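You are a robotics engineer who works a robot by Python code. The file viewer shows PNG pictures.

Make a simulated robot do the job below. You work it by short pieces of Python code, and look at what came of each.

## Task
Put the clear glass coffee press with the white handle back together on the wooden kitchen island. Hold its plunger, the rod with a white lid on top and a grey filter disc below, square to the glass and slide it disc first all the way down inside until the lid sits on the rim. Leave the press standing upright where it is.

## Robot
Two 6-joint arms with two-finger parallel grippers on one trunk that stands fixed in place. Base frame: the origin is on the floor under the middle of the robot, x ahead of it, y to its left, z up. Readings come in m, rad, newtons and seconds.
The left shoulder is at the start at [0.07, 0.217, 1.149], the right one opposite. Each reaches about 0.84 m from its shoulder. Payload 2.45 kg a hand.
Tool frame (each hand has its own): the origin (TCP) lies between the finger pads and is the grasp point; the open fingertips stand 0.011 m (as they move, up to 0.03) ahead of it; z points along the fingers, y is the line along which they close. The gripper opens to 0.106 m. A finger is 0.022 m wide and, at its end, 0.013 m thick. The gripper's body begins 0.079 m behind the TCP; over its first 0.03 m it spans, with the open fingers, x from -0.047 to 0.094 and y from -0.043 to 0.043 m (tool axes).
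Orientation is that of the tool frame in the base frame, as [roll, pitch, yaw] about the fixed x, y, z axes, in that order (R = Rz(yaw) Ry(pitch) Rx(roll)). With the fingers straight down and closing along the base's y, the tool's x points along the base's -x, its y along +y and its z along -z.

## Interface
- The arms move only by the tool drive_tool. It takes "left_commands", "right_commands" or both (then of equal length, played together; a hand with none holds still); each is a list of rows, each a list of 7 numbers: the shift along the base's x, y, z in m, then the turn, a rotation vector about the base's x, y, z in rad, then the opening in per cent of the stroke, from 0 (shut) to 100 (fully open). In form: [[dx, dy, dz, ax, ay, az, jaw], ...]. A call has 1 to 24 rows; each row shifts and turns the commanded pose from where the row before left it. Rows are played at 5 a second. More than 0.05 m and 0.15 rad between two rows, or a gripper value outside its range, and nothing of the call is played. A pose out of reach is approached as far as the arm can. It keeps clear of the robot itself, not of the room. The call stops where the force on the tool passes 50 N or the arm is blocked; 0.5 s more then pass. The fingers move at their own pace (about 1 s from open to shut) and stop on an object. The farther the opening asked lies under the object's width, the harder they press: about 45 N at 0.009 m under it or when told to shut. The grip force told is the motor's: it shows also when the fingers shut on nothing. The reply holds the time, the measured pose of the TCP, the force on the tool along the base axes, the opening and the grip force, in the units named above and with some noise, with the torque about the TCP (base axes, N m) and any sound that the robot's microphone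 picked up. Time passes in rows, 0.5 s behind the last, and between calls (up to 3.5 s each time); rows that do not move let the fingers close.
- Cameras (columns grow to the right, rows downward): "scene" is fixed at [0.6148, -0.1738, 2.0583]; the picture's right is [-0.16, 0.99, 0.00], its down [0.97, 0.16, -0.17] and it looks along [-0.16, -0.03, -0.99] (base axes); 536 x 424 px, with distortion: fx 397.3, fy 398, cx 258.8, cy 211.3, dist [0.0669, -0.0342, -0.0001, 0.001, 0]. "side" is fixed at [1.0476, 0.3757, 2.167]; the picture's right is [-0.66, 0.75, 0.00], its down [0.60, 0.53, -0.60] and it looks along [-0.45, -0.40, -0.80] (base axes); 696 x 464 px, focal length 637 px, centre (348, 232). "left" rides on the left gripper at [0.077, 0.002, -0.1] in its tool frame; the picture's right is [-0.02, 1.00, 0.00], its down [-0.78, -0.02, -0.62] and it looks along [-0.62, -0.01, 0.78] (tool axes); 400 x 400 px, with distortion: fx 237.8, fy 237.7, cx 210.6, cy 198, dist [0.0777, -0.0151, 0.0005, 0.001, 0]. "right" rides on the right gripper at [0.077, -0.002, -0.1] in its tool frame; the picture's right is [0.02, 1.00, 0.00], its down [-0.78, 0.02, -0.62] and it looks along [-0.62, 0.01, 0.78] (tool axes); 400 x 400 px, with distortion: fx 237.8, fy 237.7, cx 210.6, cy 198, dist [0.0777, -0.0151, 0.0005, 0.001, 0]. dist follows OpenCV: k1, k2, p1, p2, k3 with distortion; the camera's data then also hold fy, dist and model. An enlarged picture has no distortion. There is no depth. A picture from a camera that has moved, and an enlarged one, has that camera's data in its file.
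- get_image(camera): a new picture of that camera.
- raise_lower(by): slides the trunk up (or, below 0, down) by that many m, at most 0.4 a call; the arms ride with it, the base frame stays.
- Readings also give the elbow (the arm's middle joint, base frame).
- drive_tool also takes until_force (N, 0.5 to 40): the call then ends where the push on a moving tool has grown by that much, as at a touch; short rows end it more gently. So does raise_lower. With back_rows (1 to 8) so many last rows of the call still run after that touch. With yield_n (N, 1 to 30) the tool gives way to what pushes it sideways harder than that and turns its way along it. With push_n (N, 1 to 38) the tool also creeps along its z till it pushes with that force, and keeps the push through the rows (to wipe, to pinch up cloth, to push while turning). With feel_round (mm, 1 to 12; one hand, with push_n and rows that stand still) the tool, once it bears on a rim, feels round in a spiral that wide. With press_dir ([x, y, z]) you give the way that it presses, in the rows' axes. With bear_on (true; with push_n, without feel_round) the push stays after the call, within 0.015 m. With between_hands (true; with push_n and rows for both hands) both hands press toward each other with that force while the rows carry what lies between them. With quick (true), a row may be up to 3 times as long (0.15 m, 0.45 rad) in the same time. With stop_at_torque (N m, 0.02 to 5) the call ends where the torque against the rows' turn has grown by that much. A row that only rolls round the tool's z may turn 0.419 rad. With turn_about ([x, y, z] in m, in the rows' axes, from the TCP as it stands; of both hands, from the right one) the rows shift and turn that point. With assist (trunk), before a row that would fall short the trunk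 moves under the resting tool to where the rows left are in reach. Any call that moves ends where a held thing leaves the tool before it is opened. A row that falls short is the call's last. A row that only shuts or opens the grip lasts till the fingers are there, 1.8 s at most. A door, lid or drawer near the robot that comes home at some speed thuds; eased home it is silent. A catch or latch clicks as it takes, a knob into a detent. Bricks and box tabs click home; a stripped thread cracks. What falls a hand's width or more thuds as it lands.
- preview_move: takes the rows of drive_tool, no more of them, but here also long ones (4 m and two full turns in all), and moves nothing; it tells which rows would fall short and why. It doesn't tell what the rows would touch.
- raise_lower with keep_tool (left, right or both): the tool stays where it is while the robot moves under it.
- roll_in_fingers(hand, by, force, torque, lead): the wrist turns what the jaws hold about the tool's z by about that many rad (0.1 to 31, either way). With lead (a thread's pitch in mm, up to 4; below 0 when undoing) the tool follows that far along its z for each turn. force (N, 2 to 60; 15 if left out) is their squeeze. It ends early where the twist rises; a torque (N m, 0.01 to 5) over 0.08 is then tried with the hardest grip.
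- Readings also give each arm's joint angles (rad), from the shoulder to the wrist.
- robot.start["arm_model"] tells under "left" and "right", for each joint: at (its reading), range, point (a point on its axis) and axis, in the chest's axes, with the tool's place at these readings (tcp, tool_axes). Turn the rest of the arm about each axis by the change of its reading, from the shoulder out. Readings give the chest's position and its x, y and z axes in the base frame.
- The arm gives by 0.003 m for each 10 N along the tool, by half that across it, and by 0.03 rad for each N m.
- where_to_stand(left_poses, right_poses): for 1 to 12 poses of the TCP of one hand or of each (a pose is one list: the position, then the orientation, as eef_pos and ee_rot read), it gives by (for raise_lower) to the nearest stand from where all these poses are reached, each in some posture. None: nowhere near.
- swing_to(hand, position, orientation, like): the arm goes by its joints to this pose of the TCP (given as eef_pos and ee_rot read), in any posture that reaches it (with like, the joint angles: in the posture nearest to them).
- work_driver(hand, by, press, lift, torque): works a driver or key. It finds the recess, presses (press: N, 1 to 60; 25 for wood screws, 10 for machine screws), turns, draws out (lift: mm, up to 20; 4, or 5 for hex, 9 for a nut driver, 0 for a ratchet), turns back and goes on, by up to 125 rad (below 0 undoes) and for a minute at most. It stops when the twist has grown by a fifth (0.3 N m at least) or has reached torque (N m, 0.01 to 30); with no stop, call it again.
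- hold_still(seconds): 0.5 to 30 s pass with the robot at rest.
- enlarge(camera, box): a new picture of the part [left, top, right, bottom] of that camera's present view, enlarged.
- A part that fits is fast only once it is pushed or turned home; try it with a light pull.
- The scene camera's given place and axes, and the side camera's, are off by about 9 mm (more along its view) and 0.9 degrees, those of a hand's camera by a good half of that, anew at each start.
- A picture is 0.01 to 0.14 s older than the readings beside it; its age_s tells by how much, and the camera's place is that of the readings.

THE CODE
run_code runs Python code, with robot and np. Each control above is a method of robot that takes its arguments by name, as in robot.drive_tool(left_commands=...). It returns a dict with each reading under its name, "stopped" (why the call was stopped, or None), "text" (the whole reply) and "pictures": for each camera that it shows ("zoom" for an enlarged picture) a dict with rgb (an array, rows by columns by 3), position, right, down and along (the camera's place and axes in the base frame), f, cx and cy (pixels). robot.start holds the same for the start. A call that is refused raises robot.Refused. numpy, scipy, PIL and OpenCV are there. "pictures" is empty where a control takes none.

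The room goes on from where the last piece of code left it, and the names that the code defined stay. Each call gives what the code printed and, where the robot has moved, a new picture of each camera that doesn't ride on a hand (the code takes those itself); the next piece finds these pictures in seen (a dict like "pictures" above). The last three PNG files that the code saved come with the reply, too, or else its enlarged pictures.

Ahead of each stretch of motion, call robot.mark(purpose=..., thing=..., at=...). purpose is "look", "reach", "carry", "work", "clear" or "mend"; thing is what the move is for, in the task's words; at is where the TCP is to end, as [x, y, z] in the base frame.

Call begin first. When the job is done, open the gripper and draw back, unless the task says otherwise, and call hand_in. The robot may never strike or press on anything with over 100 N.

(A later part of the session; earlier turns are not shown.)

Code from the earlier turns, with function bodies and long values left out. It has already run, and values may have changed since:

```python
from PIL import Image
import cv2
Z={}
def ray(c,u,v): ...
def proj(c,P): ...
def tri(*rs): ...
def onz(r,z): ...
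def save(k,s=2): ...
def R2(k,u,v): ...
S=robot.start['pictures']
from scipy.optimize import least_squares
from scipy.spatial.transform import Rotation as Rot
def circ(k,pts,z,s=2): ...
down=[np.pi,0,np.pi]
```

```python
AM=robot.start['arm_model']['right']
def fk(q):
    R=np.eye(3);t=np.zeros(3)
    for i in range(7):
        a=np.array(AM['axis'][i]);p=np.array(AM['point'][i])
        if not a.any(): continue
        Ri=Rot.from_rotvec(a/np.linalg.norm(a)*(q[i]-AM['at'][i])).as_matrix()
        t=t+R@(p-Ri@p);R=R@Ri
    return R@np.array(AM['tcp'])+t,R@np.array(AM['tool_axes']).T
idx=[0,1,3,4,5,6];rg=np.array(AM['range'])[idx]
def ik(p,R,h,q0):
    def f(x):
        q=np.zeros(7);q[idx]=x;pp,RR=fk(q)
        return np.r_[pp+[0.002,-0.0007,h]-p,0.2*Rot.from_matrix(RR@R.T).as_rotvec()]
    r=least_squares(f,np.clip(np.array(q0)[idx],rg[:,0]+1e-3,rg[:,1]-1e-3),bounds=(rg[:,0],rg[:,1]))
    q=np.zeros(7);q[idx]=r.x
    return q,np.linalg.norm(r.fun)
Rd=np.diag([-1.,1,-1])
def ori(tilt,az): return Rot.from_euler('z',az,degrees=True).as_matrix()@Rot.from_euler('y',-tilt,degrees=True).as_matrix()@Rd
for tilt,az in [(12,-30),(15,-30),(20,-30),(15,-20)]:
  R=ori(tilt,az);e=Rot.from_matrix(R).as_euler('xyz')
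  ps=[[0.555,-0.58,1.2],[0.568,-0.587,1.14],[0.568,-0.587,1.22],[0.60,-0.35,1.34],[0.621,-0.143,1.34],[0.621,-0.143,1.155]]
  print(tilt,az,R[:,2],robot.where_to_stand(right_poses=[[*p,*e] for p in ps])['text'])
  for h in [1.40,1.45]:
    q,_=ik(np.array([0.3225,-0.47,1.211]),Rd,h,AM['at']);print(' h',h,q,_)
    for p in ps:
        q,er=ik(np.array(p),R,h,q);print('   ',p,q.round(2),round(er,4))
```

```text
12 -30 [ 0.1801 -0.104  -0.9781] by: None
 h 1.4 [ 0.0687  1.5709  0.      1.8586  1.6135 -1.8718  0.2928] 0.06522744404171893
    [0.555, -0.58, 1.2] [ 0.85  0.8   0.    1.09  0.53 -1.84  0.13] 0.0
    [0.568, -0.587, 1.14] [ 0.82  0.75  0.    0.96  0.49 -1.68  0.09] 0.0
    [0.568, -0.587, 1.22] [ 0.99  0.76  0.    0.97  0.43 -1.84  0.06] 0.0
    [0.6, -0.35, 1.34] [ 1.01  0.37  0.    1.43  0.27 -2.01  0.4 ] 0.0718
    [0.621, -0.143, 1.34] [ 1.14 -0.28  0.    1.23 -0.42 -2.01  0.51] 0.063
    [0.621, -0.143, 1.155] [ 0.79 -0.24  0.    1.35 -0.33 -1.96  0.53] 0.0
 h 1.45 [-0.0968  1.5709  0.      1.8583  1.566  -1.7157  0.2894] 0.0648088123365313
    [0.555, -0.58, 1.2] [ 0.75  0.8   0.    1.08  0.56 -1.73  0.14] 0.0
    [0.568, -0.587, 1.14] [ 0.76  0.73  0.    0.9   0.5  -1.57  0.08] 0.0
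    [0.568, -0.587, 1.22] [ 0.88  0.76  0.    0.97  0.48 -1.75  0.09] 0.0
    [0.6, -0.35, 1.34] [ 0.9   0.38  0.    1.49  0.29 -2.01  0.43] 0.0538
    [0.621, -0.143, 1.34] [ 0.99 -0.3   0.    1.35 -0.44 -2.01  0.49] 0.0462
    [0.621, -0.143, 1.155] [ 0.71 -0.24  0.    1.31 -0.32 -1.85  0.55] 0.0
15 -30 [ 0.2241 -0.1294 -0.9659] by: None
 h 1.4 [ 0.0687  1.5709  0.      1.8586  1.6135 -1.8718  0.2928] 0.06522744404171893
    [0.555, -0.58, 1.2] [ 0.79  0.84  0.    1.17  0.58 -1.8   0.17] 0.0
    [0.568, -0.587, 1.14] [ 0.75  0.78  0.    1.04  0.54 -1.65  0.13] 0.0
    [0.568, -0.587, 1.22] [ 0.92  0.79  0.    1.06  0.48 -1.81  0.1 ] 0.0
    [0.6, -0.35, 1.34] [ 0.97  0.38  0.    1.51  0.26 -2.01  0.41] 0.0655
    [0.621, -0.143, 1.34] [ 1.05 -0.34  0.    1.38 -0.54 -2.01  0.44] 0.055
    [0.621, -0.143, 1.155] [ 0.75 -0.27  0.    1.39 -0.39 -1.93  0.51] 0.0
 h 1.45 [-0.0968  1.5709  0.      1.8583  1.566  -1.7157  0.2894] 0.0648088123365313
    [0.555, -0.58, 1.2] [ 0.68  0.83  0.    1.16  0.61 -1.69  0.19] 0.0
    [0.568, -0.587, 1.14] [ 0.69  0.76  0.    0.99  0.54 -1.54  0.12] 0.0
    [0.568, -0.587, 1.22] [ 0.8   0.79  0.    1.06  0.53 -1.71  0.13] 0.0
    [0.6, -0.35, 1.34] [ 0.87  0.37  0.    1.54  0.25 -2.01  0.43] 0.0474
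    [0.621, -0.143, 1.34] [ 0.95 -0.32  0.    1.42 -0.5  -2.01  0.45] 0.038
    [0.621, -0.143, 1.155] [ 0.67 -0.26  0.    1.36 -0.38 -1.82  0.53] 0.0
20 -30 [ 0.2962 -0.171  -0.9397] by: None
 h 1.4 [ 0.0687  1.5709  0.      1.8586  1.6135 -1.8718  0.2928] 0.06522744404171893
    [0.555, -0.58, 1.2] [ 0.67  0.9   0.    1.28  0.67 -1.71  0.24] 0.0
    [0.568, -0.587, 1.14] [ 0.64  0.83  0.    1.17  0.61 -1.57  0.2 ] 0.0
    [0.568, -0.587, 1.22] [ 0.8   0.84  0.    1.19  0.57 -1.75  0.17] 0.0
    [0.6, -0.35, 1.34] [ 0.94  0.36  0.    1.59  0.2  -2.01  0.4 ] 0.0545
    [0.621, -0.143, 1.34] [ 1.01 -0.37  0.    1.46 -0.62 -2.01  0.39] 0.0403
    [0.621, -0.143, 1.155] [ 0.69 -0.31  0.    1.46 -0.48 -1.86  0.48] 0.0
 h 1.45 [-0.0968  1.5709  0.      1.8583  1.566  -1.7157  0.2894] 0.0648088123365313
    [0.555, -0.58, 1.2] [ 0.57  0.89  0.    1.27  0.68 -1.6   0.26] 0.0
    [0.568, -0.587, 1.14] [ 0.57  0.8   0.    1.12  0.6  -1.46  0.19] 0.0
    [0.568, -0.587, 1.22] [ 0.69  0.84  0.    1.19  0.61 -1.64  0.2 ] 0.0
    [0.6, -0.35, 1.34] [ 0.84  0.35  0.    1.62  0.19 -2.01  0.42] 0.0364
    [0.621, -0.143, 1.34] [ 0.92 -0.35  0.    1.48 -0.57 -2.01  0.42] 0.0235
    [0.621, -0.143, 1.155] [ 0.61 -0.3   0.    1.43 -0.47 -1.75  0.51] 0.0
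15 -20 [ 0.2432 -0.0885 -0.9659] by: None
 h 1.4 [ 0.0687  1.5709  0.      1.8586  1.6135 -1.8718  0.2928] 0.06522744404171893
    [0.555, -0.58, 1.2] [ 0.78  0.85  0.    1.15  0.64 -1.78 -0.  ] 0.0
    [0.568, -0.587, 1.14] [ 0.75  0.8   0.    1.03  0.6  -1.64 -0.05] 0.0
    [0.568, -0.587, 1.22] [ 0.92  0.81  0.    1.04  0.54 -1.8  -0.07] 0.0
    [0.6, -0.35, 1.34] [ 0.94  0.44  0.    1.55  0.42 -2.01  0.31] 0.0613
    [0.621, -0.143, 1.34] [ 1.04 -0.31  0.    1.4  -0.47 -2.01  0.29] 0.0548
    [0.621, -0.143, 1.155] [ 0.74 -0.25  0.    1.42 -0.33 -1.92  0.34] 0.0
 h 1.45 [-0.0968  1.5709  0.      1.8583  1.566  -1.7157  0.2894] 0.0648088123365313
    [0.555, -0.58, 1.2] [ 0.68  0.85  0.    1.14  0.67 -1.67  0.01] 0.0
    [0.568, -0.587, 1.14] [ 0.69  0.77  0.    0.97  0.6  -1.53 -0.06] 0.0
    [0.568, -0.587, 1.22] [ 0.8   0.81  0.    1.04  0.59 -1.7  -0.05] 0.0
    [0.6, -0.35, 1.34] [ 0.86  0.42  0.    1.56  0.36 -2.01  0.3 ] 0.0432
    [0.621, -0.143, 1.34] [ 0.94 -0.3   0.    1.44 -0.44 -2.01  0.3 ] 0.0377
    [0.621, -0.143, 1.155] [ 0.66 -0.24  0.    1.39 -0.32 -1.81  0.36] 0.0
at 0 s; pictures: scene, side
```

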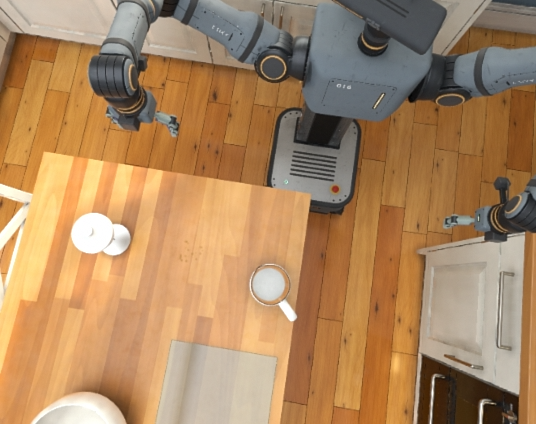

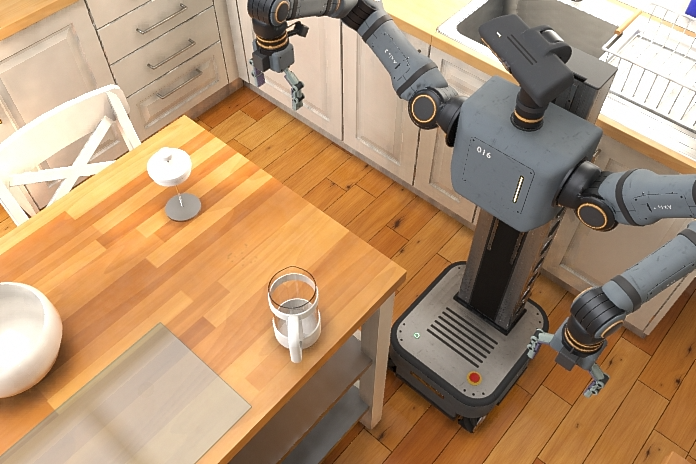

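```python
def pts(q,h):
    R=np.eye(3);t=np.zeros(3);out=[]
    for i in range(7):
        a=np.array(AM['axis'][i]);p=np.array(AM['point'][i]);out.append(R@p+t)
        if not a.any(): continue
        Ri=Rot.from_rotvec(a/np.linalg.norm(a)*(q[i]-AM['at'][i])).as_matrix()
        t=t+R@(p-Ri@p);R=R@Ri
    out.append(R@np.array(AM['tcp'])+t)
    return np.array(out)+[0.002,-0.0007,h]
for tilt,az in [(50,-10),(60,-10),(60,0)]:
  R=ori(tilt,az);e=Rot.from_matrix(R).as_euler('xyz')
  g=np.array([0.570,-0.589,1.13])-0.014*R[:,2];G=np.array([0.623,-0.145,1.13])-0.014*R[:,2]
  ps=[g-0.07*R[:,2],g,(g+G)/2+[0,0,0.19],G+[0,0,0.19],G+[0,0,0.015],G+[0,0,0.015]-0.1*R[:,2]]
  print(tilt,az,R[:,2],robot.where_to_stand(right_poses=[[*map(float,p),*map(float,e)] for p in ps])['text'])
  for h in [1.149,1.35,1.42]:
    q=[0.5,0.8,0,1.3,0.6,-1.2,0];print(' h',h)
    for p in ps:
        q,er=ik(np.array(p),R,h,q);print('   ',p,q.round(2),round(er,4),'elbow',pts(q,h)[3])
```

```text
50 -10 [ 0.7544 -0.133  -0.6428] by: None
 h 1.149
    [ 0.5066 -0.5778  1.184 ] [ 0.58  1.57  0.    1.55  1.45 -1.35  0.13] 0.0192 elbow [ 0.0948 -0.5144  1.166 ]
    [ 0.5594 -0.5871  1.139 ] [ 0.37  1.57  0.    1.53  1.44 -1.08  0.13] 0.0001 elbow [ 0.0976 -0.5144  1.1607]
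    [ 0.5859 -0.3651  1.329 ] [ 0.12  2.57  0.    1.67  2.44 -0.64  0.24] 0.0408 elbow [ 0.0693 -0.3789  1.401 ]
    [ 0.6124 -0.1431  1.329 ] [ 0.22  2.57  0.    2.08  2.86 -0.16 -0.05] 0.1673 elbow [ 0.0434 -0.3789  1.3996]
    [ 0.6124 -0.1431  1.154 ] [-0.07  2.57  0.    2.2   2.86  0.11 -0.11] 0.1346 elbow [ 0.1168 -0.3789  1.3966]
    [ 0.537  -0.1298  1.2183] [ 0.27  2.57  0.    2.36  1.71 -0.16  1.16] 0.1266 elbow [ 0.0305 -0.3789  1.3979]
 h 1.35
    [ 0.5066 -0.5778  1.184 ] [ 0.01  1.57  0.    1.53  1.45 -0.92  0.18] 0.0617 elbow [ 0.0996 -0.5144  1.3511]
    [ 0.5594 -0.5871  1.139 ] [-0.2   1.57  0.    1.52  1.4  -0.55  0.24] 0.0147 elbow [ 0.0991 -0.5144  1.3449]
    [ 0.5859 -0.3651  1.329 ] [-0.11  2.49  0.    1.98  1.58 -0.46  1.08] 0.0 elbow [ 0.1254 -0.3977  1.5822]
    [ 0.6124 -0.1431  1.329 ] [-0.1   2.57  0.    2.24 -0.   -0.18  2.75] 0.1316 elbow [ 0.1245 -0.3789  1.596 ]
    [ 0.6124 -0.1431  1.154 ] [-0.54  2.57  0.    2.23 -0.38 -0.5   3.  ] 0.1313 elbow [ 0.2239 -0.3789  1.5494]
    [ 0.537  -0.1298  1.2183] [-0.25  2.57  0.    2.47  0.   -0.48  2.72] 0.11 elbow [ 0.16   -0.3789  1.5853]
 h 1.42
    [ 0.5066 -0.5778  1.184 ] [-0.25  1.57  0.    1.53  1.4  -0.61  0.26] 0.0551 elbow [ 0.0987 -0.5144  1.4134]
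    [ 0.5594 -0.5871  1.139 ] [-0.23  1.38  0.    1.51  1.21 -0.47  0.24] 0.0 elbow [ 0.0863 -0.5092  1.3601]
    [ 0.5859 -0.3651  1.329 ] [-0.25  2.4   0.    2.04  1.12 -0.45  1.46] 0.0 elbow [ 0.1519 -0.4168  1.6274]
    [ 0.6124 -0.1431  1.329 ] [-0.27  2.57  0.    2.26 -0.19 -0.32  2.9 ] 0.1278 elbow [ 0.164  -0.3789  1.6537]
    [ 0.6124 -0.1431  1.154 ] [-0.72  2.57  0.    2.19 -0.45 -0.62  3.  ] 0.1406 elbow [ 0.2569 -0.3789  1.5887]
    [ 0.537  -0.1298  1.2183] [-0.49  2.57  0.    2.43 -0.2  -0.62  2.85] 0.1133 elbow [ 0.2122 -0.3789  1.6279]
60 -10 [ 0.8529 -0.1504 -0.5   ] by: None
 h 1.149
    [ 0.4984 -0.5764  1.172 ] [ 0.55  1.57  0.    1.55  1.43 -1.28  0.14] 0.0538 elbow [ 0.0952 -0.5144  1.1653]
    [ 0.5581 -0.5869  1.137 ] [ 0.34  1.57  0.    1.53  1.42 -0.96  0.15] 0.0252 elbow [ 0.0979 -0.5144  1.1597]
    [ 0.5846 -0.3649  1.327 ] [ 0.15  2.57  0.    1.78  2.16 -0.49  0.5 ] 0.0236 elbow [ 0.0608 -0.3789  1.4008]
    [ 0.6111 -0.1429  1.327 ] [ 0.21  2.57  0.    2.12  2.86  0.   -0.12] 0.1555 elbow [ 0.0461 -0.3789  1.3999]
    [ 0.6111 -0.1429  1.152 ] [-0.1   2.57  0.    2.26  2.86  0.32 -0.19] 0.127 elbow [ 0.1244 -0.3789  1.395 ]
    [ 0.5258 -0.1279  1.202 ] [ 0.17  2.57  0.    2.37  2.86  0.13 -0.1 ] 0.1236 elbow [ 0.057  -0.3789  1.4007]
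 h 1.35
    [ 0.4984 -0.5764  1.172 ] [-0.1   1.57  0.    1.56  1.33 -0.7   0.31] 0.0893 elbow [ 0.0995 -0.5144  1.3478]
    [ 0.5581 -0.5869  1.137 ] [-0.31  1.57  0.    1.53  1.15 -0.28  0.49] 0.0291 elbow [ 0.0983 -0.5144  1.3418]
    [ 0.5846 -0.3649  1.327 ] [-0.08  2.33  0.    2.1   0.97 -0.53  1.53] 0.0 elbow [ 0.1149 -0.4327  1.5527]
    [ 0.6111 -0.1429  1.327 ] [-0.13  2.57  0.    2.3  -0.15 -0.38  2.82] 0.1245 elbow [ 0.1321 -0.3789  1.5942]
    [ 0.6111 -0.1429  1.152 ] [-0.6   2.57  0.    2.25 -0.43 -0.7   2.97] 0.1288 elbow [ 0.2356 -0.3789  1.5397]
    [ 0.5258 -0.1279  1.202 ] [-0.37  2.57  0.    2.51 -0.17 -0.73  2.78] 0.1064 elbow [ 0.1868 -0.3789  1.5732]
 h 1.42
    [ 0.4984 -0.5764  1.172 ] [-0.52  1.57  0.    1.59  0.11 -0.21  1.55] 0.0707 elbow [ 0.0958 -0.5144  1.4061]
    [ 0.5581 -0.5869  1.137 ] [-0.53  1.57  0.    1.54  0.05 -0.12  1.61] 0.0009 elbow [ 0.0957 -0.5144  1.4059]
    [ 0.5846 -0.3649  1.327 ] [-0.24  2.25  0.    2.14  0.6  -0.59  1.81] 0.0 elbow [ 0.1428 -0.449   1.5945]
    [ 0.6111 -0.1429  1.327 ] [-0.31  2.57  0.    2.3  -0.26 -0.52  2.88] 0.1226 elbow [ 0.1742 -0.3789  1.6494]
    [ 0.6111 -0.1429  1.152 ] [-0.79  2.57  0.    2.19 -0.52 -0.79  3.  ] 0.1395 elbow [ 0.2677 -0.3789  1.5758]
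    [ 0.5258 -0.1279  1.202 ] [-0.61  2.57  0.    2.47 -0.31 -0.89  2.84] 0.1124 elbow [ 0.2372 -0.3789  1.6083]
60 0 [ 0.866  0.    -0.5  ] by: None
 h 1.149
    [ 0.4973 -0.589   1.172 ] [ 0.55  1.57  0.    1.35  1.7  -1.26 -0.25] 0.0493 elbow [ 0.0952 -0.5144  1.1653]
    [ 0.5579 -0.589   1.137 ] [ 0.34  1.57  0.    1.4   1.73 -0.95 -0.23] 0.022 elbow [ 0.098  -0.5144  1.1596]
    [ 0.5844 -0.367   1.327 ] [ 0.12  2.57  0.    1.69  2.48 -0.52  0.11] 0.0061 elbow [ 0.0701 -0.3789  1.401 ]
    [ 0.6109 -0.145   1.327 ] [0.19 2.57 0.   2.08 0.88 0.09 1.8 ] 0.1372 elbow [ 0.0524 -0.3789  1.4004]
    [ 0.6109 -0.145   1.152 ] [-0.1   2.57  0.    2.25 -0.38 -0.28  2.98] 0.1066 elbow [ 0.1229 -0.3789  1.3954]
    [ 0.5243 -0.145   1.202 ] [ 0.25  2.57  0.    2.43  0.59 -0.19  2.13] 0.0835 elbow [ 0.0365 -0.3789  1.3988]
 h 1.35
    [ 0.4973 -0.589   1.172 ] [-0.19  1.57  0.    1.2   2.42 -0.74 -0.91] 0.0784 elbow [ 0.0991 -0.5144  1.3452]
    [ 0.5579 -0.589   1.137 ] [-0.32  1.57  0.    1.38  2.33 -0.32 -0.78] 0.0244 elbow [ 0.0981 -0.5144  1.3414]
    [ 0.5844 -0.367   1.327 ] [ 0.01  2.07  0.    2.07  1.16 -0.51  1.02] 0.0 elbow [ 0.098  -0.4787  1.4924]
    [ 0.6109 -0.145   1.327 ] [-0.15  2.57  0.    2.26  2.76  0.34 -0.18] 0.1045 elbow [ 0.1373 -0.3789  1.5928]
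    [ 0.6109 -0.145   1.152 ] [-0.62  2.57  0.    2.21  2.57  0.67 -0.14] 0.1093 elbow [ 0.2396 -0.3789  1.5362]
    [ 0.5243 -0.145   1.202 ] [-0.41  2.57  0.    2.49  2.86  0.74 -0.37] 0.0744 elbow [ 0.1956 -0.3789  1.5684]
 h 1.42
    [ 0.4973 -0.589   1.172 ] [-0.45  1.53  0.    1.26  2.86 -0.46 -1.35] 0.0603 elbow [ 0.0916 -0.5142  1.3971]
    [ 0.5579 -0.589   1.137 ] [-0.39  1.44  0.    1.42  2.34 -0.19 -0.91] 0.0 elbow [ 0.0828 -0.5119  1.3735]
    [ 0.5844 -0.367   1.327 ] [-0.12  1.91  0.    2.1   0.81 -0.54  1.21] 0.0 elbow [ 0.1113 -0.4971  1.5164]
    [ 0.6109 -0.145   1.327 ] [-0.33  2.57  0.    2.27 -0.43 -0.48  2.96] 0.1026 elbow [ 0.179  -0.3789  1.6471]
    [ 0.6109 -0.145   1.152 ] [-0.81  2.57  0.    2.15 -0.64 -0.77  3.  ] 0.121 elbow [ 0.271  -0.3789  1.5715]
    [ 0.5243 -0.145   1.202 ] [-0.63  2.57  0.    2.44 -0.37 -0.86  2.8 ] 0.0805 elbow [ 0.2412 -0.3789  1.6047]
at 0 s; pictures: scene, side
```

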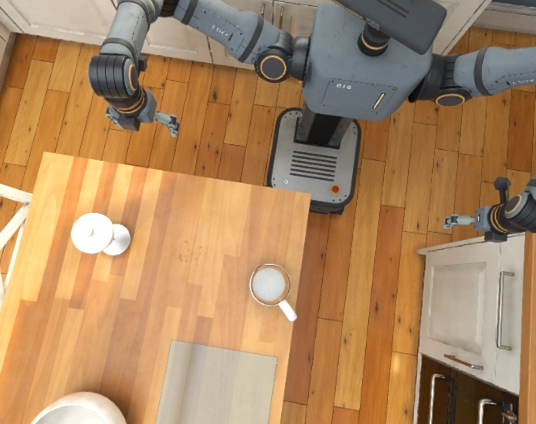

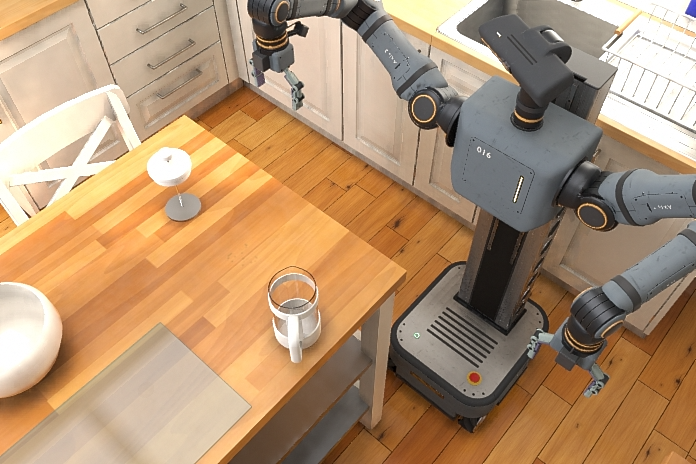

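```python
def margin(q):
    m=np.minimum(q[idx]-rg[:,0],rg[:,1]-q[idx])
    return min(m.min(),1.45-q[1],abs(q[5])-0.3,q[3]-0.5)
def evalp(ps,R,h):
    q=[0.5,0.5,0,1.3,0.3,-1.2,0];m=9
    for p in ps:
        q,er=ik(np.array(p),R,h,q)
        m=min(m,margin(q) if er<1e-3 else -er*10)
    return m
for tilt in [25,30,35,40,45,55]:
  for h in [1.38,1.45]:
    a=[];b=[]
    for az in [-45,-30,-20,-10,0,10]:
        R=ori(tilt,az)
        g=np.array([0.570,-0.589,1.13])-0.014*R[:,2];G=np.array([0.623,-0.145,1.13])-0.014*R[:,2]
        a.append(evalp([g-0.06*R[:,2],g,g+[0,0,0.08]],R,h))
        b.append(evalp([G+[0,-0.15,0.19],G+[0,0,0.19],G+[0,0,0.01],G+[0,0,0.015]-0.08*R[:,2]],R,h))
    print(tilt,h,'pick',np.round(a,2),'place',np.round(b,2))
```

```text
25 1.38 pick [0.23 0.3  0.33 0.32 0.33 0.31] place [-0.45 -0.44 -0.43 -0.4  -0.37 -0.41]
25 1.45 pick [0.38 0.44 0.38 0.35 0.35 0.38] place [-0.23 -0.2  -0.18 -0.15 -0.13 -0.16]
30 1.38 pick [0.3  0.28 0.16 0.1  0.13 0.21] place [-0.39 -0.31 -0.3  -0.27 -0.24 -0.28]
30 1.45 pick [0.45 0.33 0.23 0.18 0.2  0.26] place [-0.39 -0.31 -0.2  -0.07  0.   -0.03]
35 1.38 pick [ 0.38  0.02 -0.07 -0.11 -0.08 -0.12] place [-0.56 -0.46 -0.33 -0.17 -0.1  -0.15]
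35 1.45 pick [ 0.46  0.18 -0.12 -0.04 -0.01  0.11] place [-0.56 -0.45 -0.33 -0.17  0.01  0.05]
40 1.38 pick [ 0.31 -0.1  -0.21 -0.26 -0.23 -0.13] place [-0.73 -0.6  -0.45 -0.27 -0.06 -0.02]
40 1.45 pick [ 0.42 -0.12 -0.12 -0.17 -0.14 -0.03] place [-0.72 -0.59 -0.44 -0.25 -0.04  0.13]
45 1.38 pick [ 0.22 -0.21 -0.34 -0.4  -0.36 -0.24] place [-0.89 -0.74 -0.57 -0.36 -0.12  0.06]
45 1.45 pick [ 0.38 -0.09 -0.22 -0.29 -0.25 -0.12] place [-0.88 -0.72 -0.54 -0.33 -0.09  0.17]
55 1.38 pick [ 0.04 -0.35 -0.56 -0.66 -0.59 -0.4 ] place [-1.2  -0.98 -0.75 -0.49 -0.2   0.14]
55 1.45 pick [ 0.39 -0.16 -0.34 -0.44 -0.38 -0.2 ] place [-1.18 -0.94 -0.7  -0.43 -0.15  0.17]
at 0 s; pictures: none, as the robot has not moved
```

```python
for tilt in [40,45,50]:
  for h in [1.45]:
    b=[]
    for az in [10,15,20,25,30,40]:
        R=ori(tilt,az);G=np.array([0.623,-0.145,1.13])-0.014*R[:,2]
        b.append(evalp([G+[0,-0.15,0.19],G+[0,0,0.19],G+[0,0,0.01],G+[0,0,0.015]-0.08*R[:,2]],R,h))
    print(tilt,h,np.round(b,2))
tilt=45;h=1.449
R0=ori(tilt,-45);R1=ori(tilt,20)
K=np.array([0.570,-0.589,1.13]);KG=np.array([0.623,-0.145,1.13])
q=[0.5,0.5,0,1.3,0.3,-1.2,0]
pre=K-0.085*R0[:,2]
qpre,er=ik(pre,R0,h,q);print('pre',pre,qpre,er)
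q=qpre
for s in np.linspace(0,1,9):
    R=ori(tilt,-45+65*s);p=K+(KG-K)*s+[0,0,0.2*min(1,s*2)]-0.014*R[:,2]
    q,er=ik(p,R,h,q);print(p,q.round(2),round(er,4),pts(q,h)[3])
for dz in [0.15,0.1,0.05,0.0]:
    p=KG+[0,0,dz]-0.014*R1[:,2];q,er=ik(p,R1,h,q);print(p,q.round(2),round(er,4),pts(q,h)[3])
print('swing')
for s in np.linspace(0,1,11):
    qq=np.array(AM['at'])*(1-s)+qpre*s;print(pts(qq,h)[-1])
eul=lambda R:[float(x) for x in Rot.from_matrix(R).as_euler('xyz')]
pose=lambda p,R:[*map(float,p),*eul(R)]
print(robot.where_to_stand(right_poses=[pose(pre,R0),pose(K-0.014*R0[:,2],R0),pose(KG+[0,0,0.2]-0.014*R1[:,2],R1),pose(KG-0.014*R1[:,2],R1)])['text'])
for P in [pose(pre,R0),pose(K-0.014*R0[:,2],R0),pose(KG+[0,0,0.2]-0.014*R1[:,2],R1),pose(KG-0.014*R1[:,2],R1)]:
    print(robot.where_to_stand(right_poses=[P])['text'])
```

```text
40 1.45 [0.13 0.12 0.11 0.11 0.11 0.11]
45 1.45 [0.17 0.2  0.2  0.2  0.2  0.21]
50 1.45 [0.17 0.26 0.29 0.29 0.3  0.31]
pre [ 0.5275 -0.5465  1.1901] [-0.0026  1.1243  0.      1.8251  0.457  -1.2722  1.0847] 1.4629953985429994e-10
[ 0.563  -0.582   1.1399] [ 0.18  0.86  0.    1.53  0.29 -1.16  0.83] 0.0 [ 0.1337 -0.4419  1.2634]
[ 0.5687 -0.5276  1.1899] [ 0.17  0.91  0.    1.73  0.4  -1.26  0.79] 0.0 [ 0.1298 -0.4527  1.2759]
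[ 0.5746 -0.4732  1.2399] [ 0.24  0.91  0.    1.87  0.48 -1.38  0.7 ] 0.0 [ 0.1416 -0.452   1.2794]
[ 0.5806 -0.419   1.2899] [ 0.37  0.81  0.    1.96  0.51 -1.54  0.56] 0.0 [ 0.172  -0.4334  1.2705]
[ 0.5868 -0.3649  1.3399] [ 0.55  0.64  0.    1.99  0.48 -1.73  0.38] 0.0 [ 0.2199 -0.3945  1.2616]
[ 0.5933 -0.3107  1.3399] [ 0.58  0.46  0.    2.01  0.4  -1.78  0.24] 0.0 [ 0.2412 -0.3486  1.2429]
[ 0.5999 -0.2566  1.3399] [ 0.61  0.27  0.    2.01  0.32 -1.82  0.08] 0.0 [ 0.2585 -0.2964  1.2317]
[ 0.6067 -0.2025  1.3399] [ 0.63  0.09  0.    1.98  0.24 -1.84 -0.07] 0.0 [ 0.2699 -0.2433  1.229 ]
[ 0.6137 -0.1484  1.3399] [ 0.66 -0.08  0.    1.93  0.18 -1.84 -0.21] 0.0 [ 0.2758 -0.1946  1.234 ]
[ 0.6137 -0.1484  1.2899] [ 0.53 -0.08  0.    1.94  0.17 -1.72 -0.24] 0.0 [ 0.2461 -0.1943  1.2091]
[ 0.6137 -0.1484  1.2399] [ 0.42 -0.07  0.    1.92  0.17 -1.59 -0.27] 0.0 [ 0.2173 -0.1948  1.1905]
[ 0.6137 -0.1484  1.1899] [ 0.32 -0.07  0.    1.88  0.18 -1.46 -0.3 ] 0.0 [ 0.1916 -0.1961  1.1774]
[ 0.6137 -0.1484  1.1399] [ 0.24 -0.06  0.    1.81  0.19 -1.31 -0.33] 0.0 [ 0.1707 -0.1979  1.1688]
swing
[ 0.3206 -0.4703  1.5123]
[ 0.3531 -0.491   1.4776]
[ 0.3834 -0.5093  1.4422]
[ 0.4113 -0.525   1.4068]
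[ 0.4367 -0.5378  1.3717]
[ 0.4593 -0.5474  1.3375]
[ 0.4791 -0.5538  1.3044]
[ 0.4959 -0.5569  1.2728]
[ 0.5096 -0.5566  1.2431]
[ 0.5202 -0.5531  1.2154]
[ 0.5275 -0.5465  1.1901]
by: 0.3
by: 0.0
by: 0.0
by: 0.3
by: 0.1
at 0 s; pictures: scene, side
```

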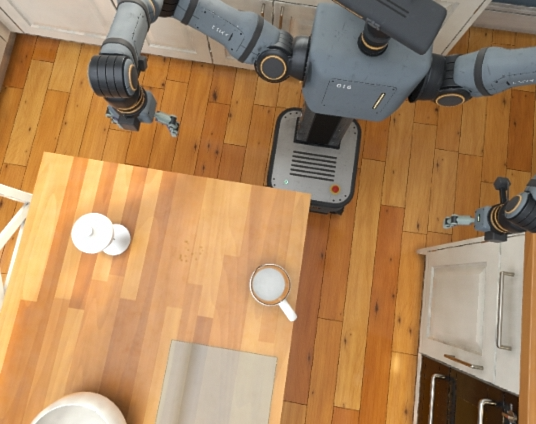

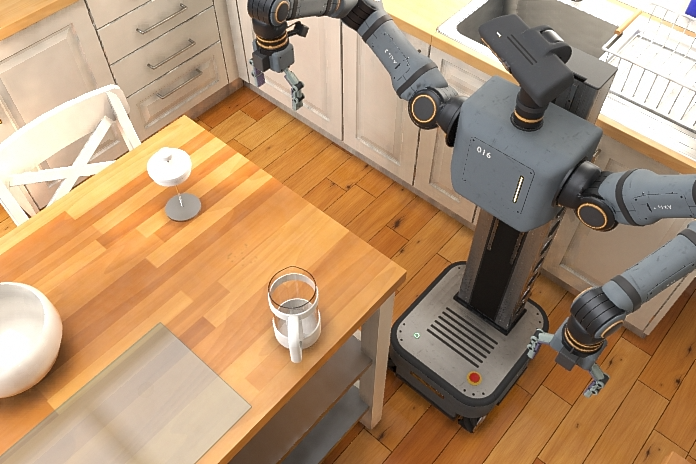

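```python
tilt=48;h=1.449
R0=ori(tilt,-45);R1=ori(tilt,18)
pre=K-0.085*R0[:,2]
qpre,er=ik(pre,R0,h,qpre)
robot.mark(purpose='reach',thing='plunger',at=[float(x) for x in pre])
r1=robot.raise_lower(by=0.3);print(r1['text'])
H1=robot.get_image(camera='right');Z['h1']=H1['pictures']['right']
def zoomat(name,cam,c,P,half):
    u,v=proj(c,np.array(P))[0];Hh,W=c['rgb'].shape[:2]
    box=[max(0,int(u-half)),max(0,int(v-half)),min(W,int(u+half)),min(Hh,int(v+half))]
    Z[name]=robot.enlarge(camera=cam,box=box)['pictures']['zoom']
try:
    zoomat('h1p','right',Z['h1'],[0.57,-0.589,1.05],50)
    zoomat('h1g','right',Z['h1'],[0.623,-0.145,1.04],55)
except Exception as e: print(e)
r2=robot.swing_to(hand='right',position=[float(x) for x in pre],orientation=eul(R0),like=[float(x) for x in qpre]);print(r2['text'])
H2=robot.get_image(camera='right');Z['h2']=H2['pictures']['right']
save('h1');save('h1g');save('h2')
```

```text
clock: 4.4
left_eef_pos: [0.4018, 0.3362, 1.3483]
left_ee_rot: [3.14, -0.001, -3.141]
left_force: [0.2, -0.3, 0.1]
left_moment: [0.0, -0.03, -0.02]
left_finger_gap: 0.106
left_grip_force: 0.1
left_joint angles: [-0.012, 2.367, 0.0, 2.059, 2.299, -1.218, 0.358]
left_elbow: [0.0981, 0.4245, 1.6611]
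right_eef_pos: [0.3217, -0.471, 1.5101]
right_ee_rot: [3.141, -0.002, 3.141]
right_force: [0.5, -0.1, 0.5]
right_moment: [0.02, 0.0, 0.01]
right_finger_gap: 0.106
right_grip_force: 0.0
right_joint angles: [0.496, 2.032, 0.0, 1.707, 2.093, -2.002, 0.134]
right_elbow: [0.0323, -0.484, 1.5765]
trunk travel left (down, up): [-0.922, 0.018]
chest position: [0.0023, -0.0007, 1.448]
chest axes: [[1.0, 0.0, -0.0018], [0.0, 1.0, 0.0003], [0.0018, -0.0003, 1.0]]
clock: 7.9
left_eef_pos: [0.4027, 0.3379, 1.3514]
left_ee_rot: [3.14, -0.001, -3.141]
left_force: [-0.3, 0.6, 0.1]
left_moment: [0.01, 0.01, 0.03]
left_finger_gap: 0.106
left_grip_force: 0.1
left_joint angles: [-0.01, 2.365, 0.0, 2.061, 2.299, -1.218, 0.358]
left_elbow: [0.0981, 0.4245, 1.6611]
right_eef_pos: [0.5241, -0.5434, 1.1867]
right_ee_rot: [-3.136, 0.837, 2.361]
right_force: [-0.6, 0.3, -0.6]
right_moment: [0.03, 0.0, 0.01]
right_finger_gap: 0.106
right_grip_force: 0.0
right_joint angles: [-0.068, 1.162, 0.0, 1.869, 0.401, -1.239, 1.173]
right_elbow: [0.0912, -0.492, 1.3277]
trunk travel left (down, up): [-0.922, 0.018]
chest position: [0.0027, -0.0008, 1.4483]
chest axes: [[1.0, 0.0, -0.0021], [0.0, 1.0, 0.0004], [0.0021, -0.0004, 1.0]]
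at 8 s; pictures: scene, side, h1.png, h1g.png, h2.png
```

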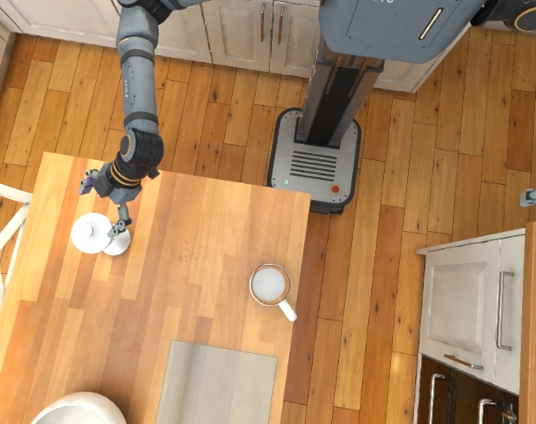

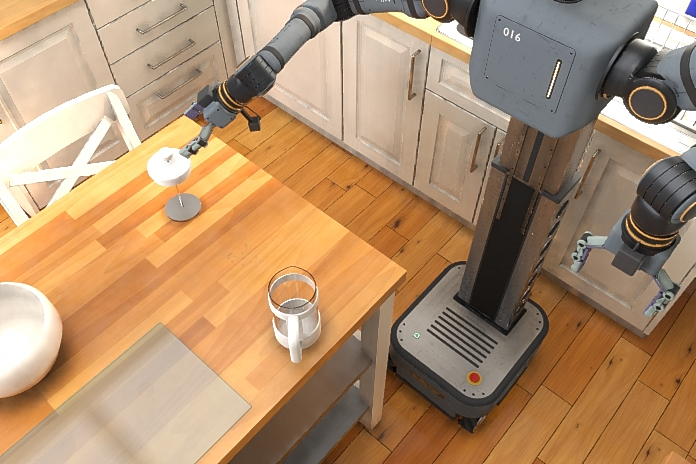

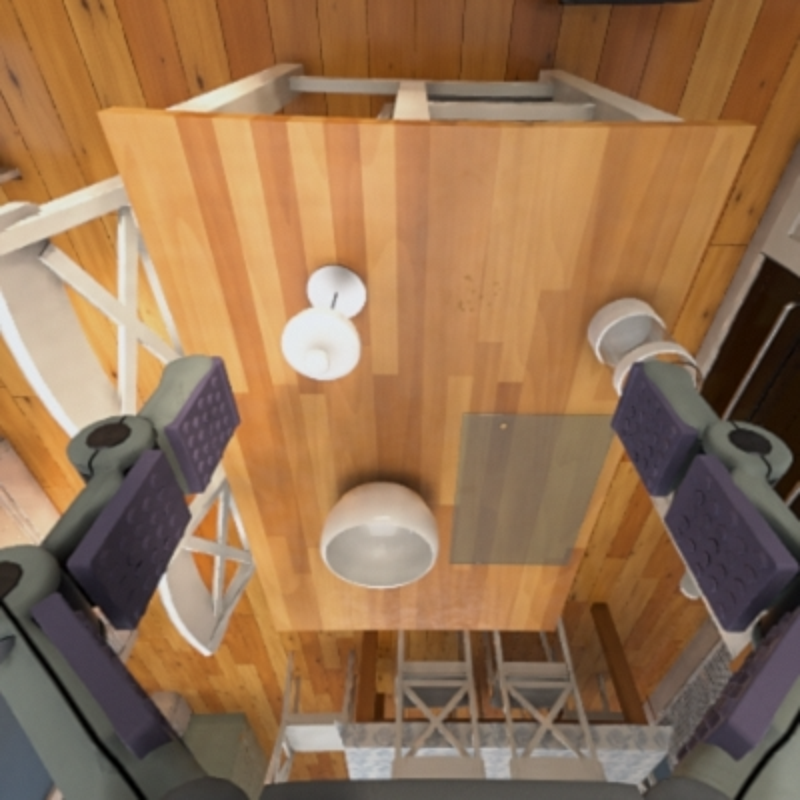

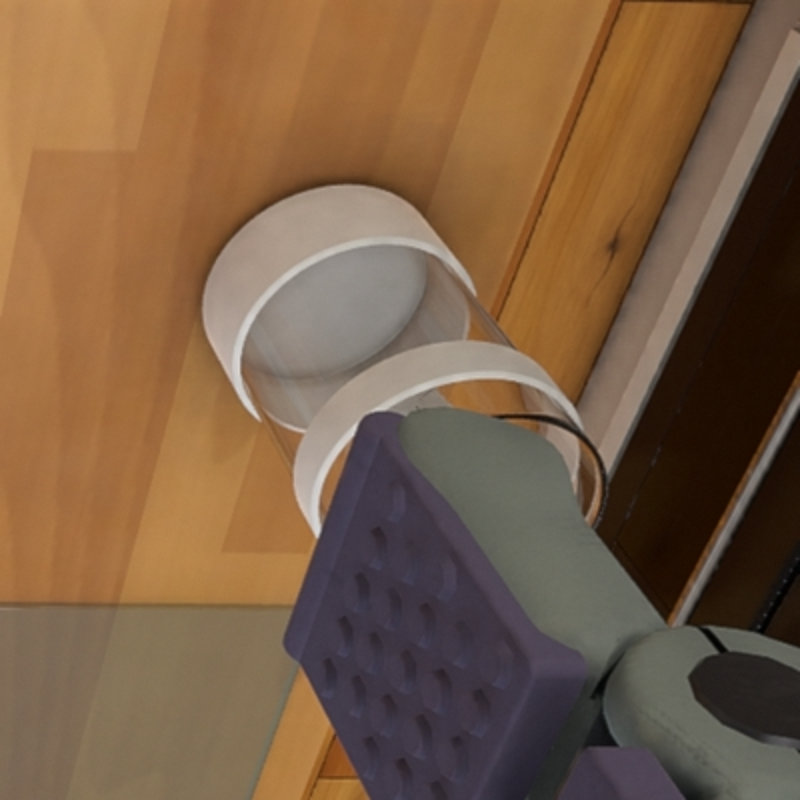

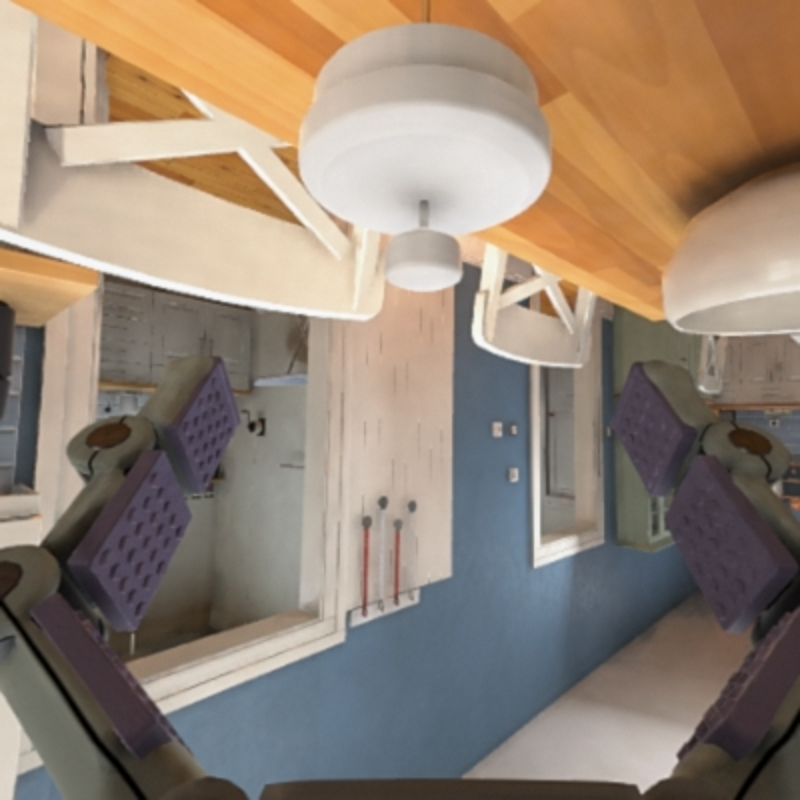

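```python
Z['h2p']=robot.enlarge(camera='right',box=[135,0,290,155])['pictures']['zoom']
Z['s2']=robot.enlarge(camera='scene',box=[60,155,170,265])['pictures']['zoom']
Z['d2']=robot.enlarge(camera='side',box=[135,85,265,200])['pictures']['zoom']
save('h2p');save('s2');save('d2')
print({a:b for a,b in Z['h2p'].items() if a!='rgb'})
def cur(r): return np.array(r['right_eef_pos']),Rot.from_euler('xyz',r['right_ee_rot']).as_matrix()
p,R=cur(r2)
for sy in (-1,1):
  for sx in (-1,1):
    P=p+R@np.array([0.011*sx,0.053*sy,0.011])
    print(sx,sy,[ (k,(2*proj(Z[k],P)[0]).round()) for k in ('h2','s2','d2')])
print(H2['text'])
```

```text
{'position': array([ 0.4344, -0.4559,  1.198 ]), 'right': array([ 0.6993,  0.7144, -0.0216]), 'down': array([ 0.062 , -0.0305,  0.9976]), 'along': array([ 0.7121, -0.699 , -0.0656]), 'f': 619.8, 'cx': 195.3, 'cy': 503.1, 'age_s': 0.056}
-1 -1 [('h2', array([241., 389.])), ('s2', array([275., 312.])), ('d2', array([587., 281.]))]
1 -1 [('h2', array([223., 322.])), ('s2', array([341., 295.])), ('d2', array([652., 323.]))]
-1 1 [('h2', array([602., 395.])), ('s2', array([471., 606.])), ('d2', array([550., 561.]))]
1 1 [('h2', array([624., 330.])), ('s2', array([534., 583.])), ('d2', array([619., 601.]))]
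taken
at 8 s; pictures: h2p.png, s2.png, d2.png
```

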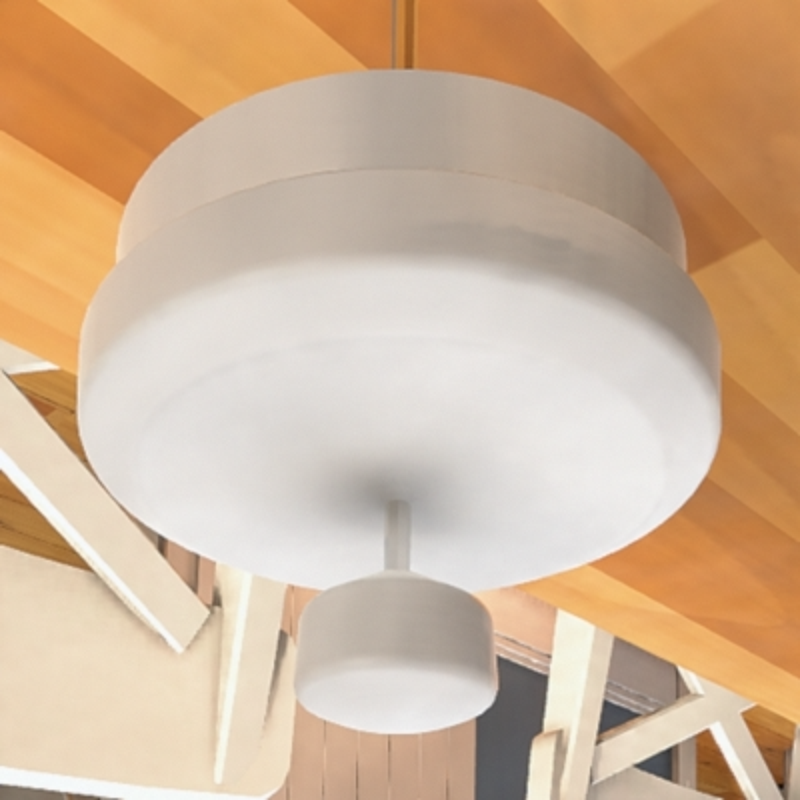

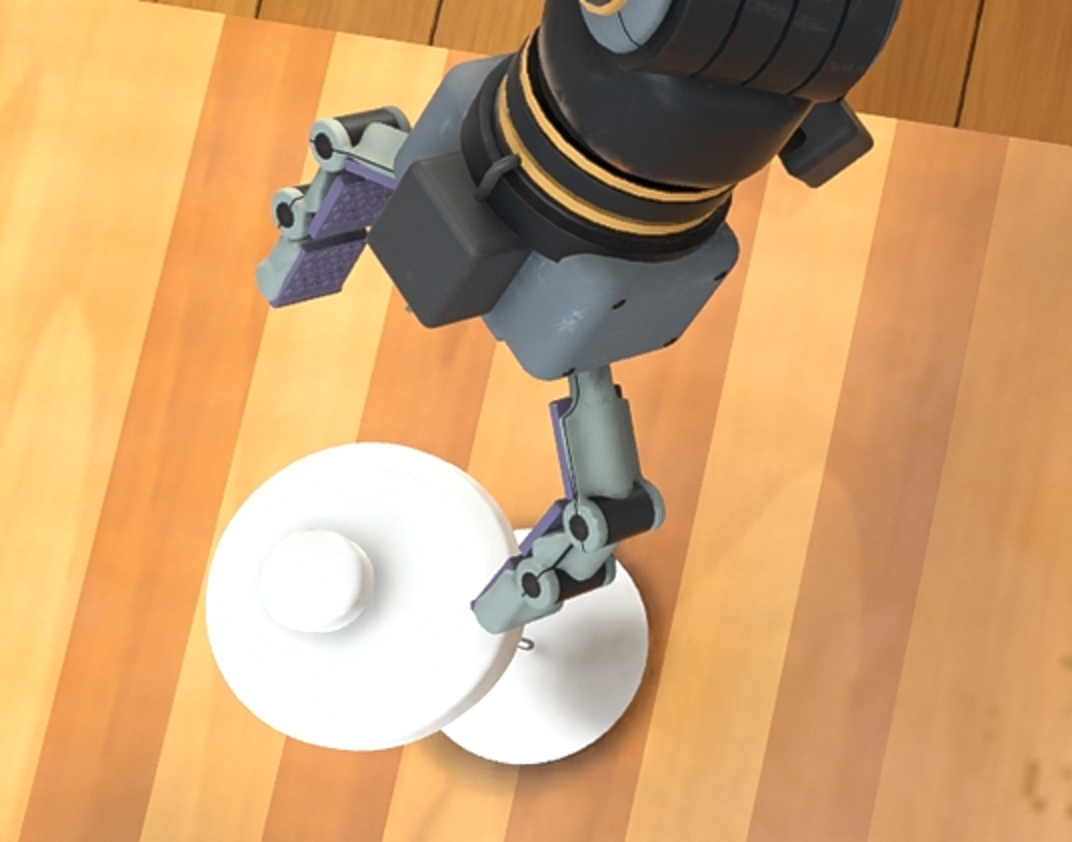

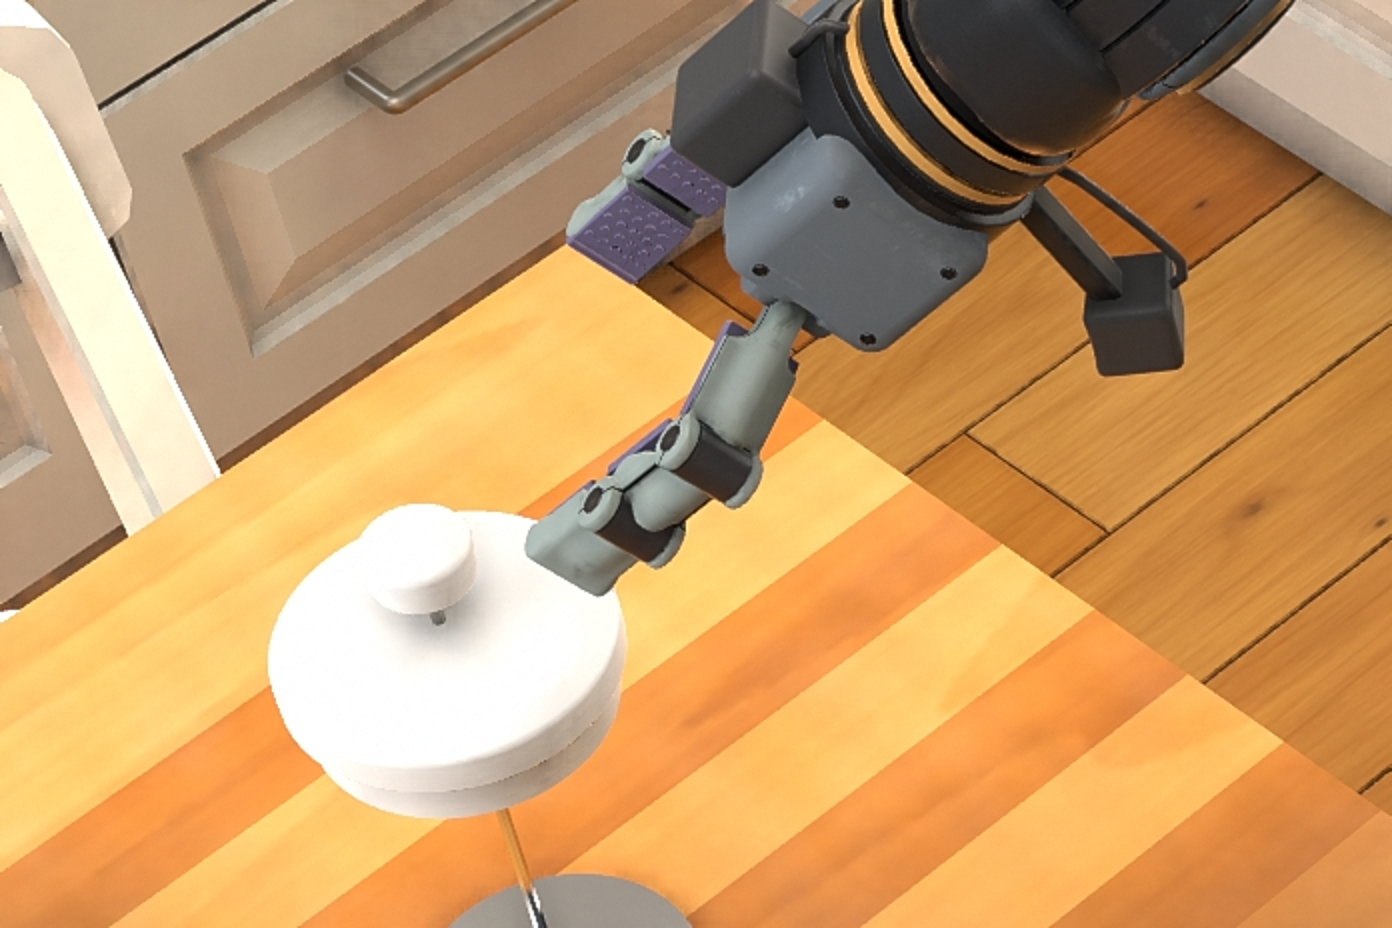

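```python
Z['S0']=S['scene'];Z['D0']=S['side'];Z['h0']=S['right']
Z['sT']=robot.enlarge(camera='scene',box=[0,140,330,424])['pictures']['zoom']
Z['dT']=robot.enlarge(camera='side',box=[0,105,420,464])['pictures']['zoom']
def rect(c,z=0.944,res=0.001):
    xs=np.arange(0.33,1.0,res);ys=np.arange(-0.87,-0.03,res)
    X,Y=np.meshgrid(xs,ys,indexing='ij')
    uv=proj(c,np.stack([X.ravel(),Y.ravel(),np.full(X.size,z)],1)).reshape(*X.shape,2).astype(np.float32)-0.5
    return cv2.remap(c['rgb'],uv[...,0],uv[...,1],cv2.INTER_CUBIC)
RI={k:rect(Z[k]) for k in ['sT','dT','h0','h1']}
Image.fromarray(np.vstack([np.hstack([RI['sT'],RI['dT']]),np.hstack([RI['h0'],RI['h1']])])).save('rect.png')
save('h1p')
```

```text
at 8 s; pictures: rect.png, h1p.png
```

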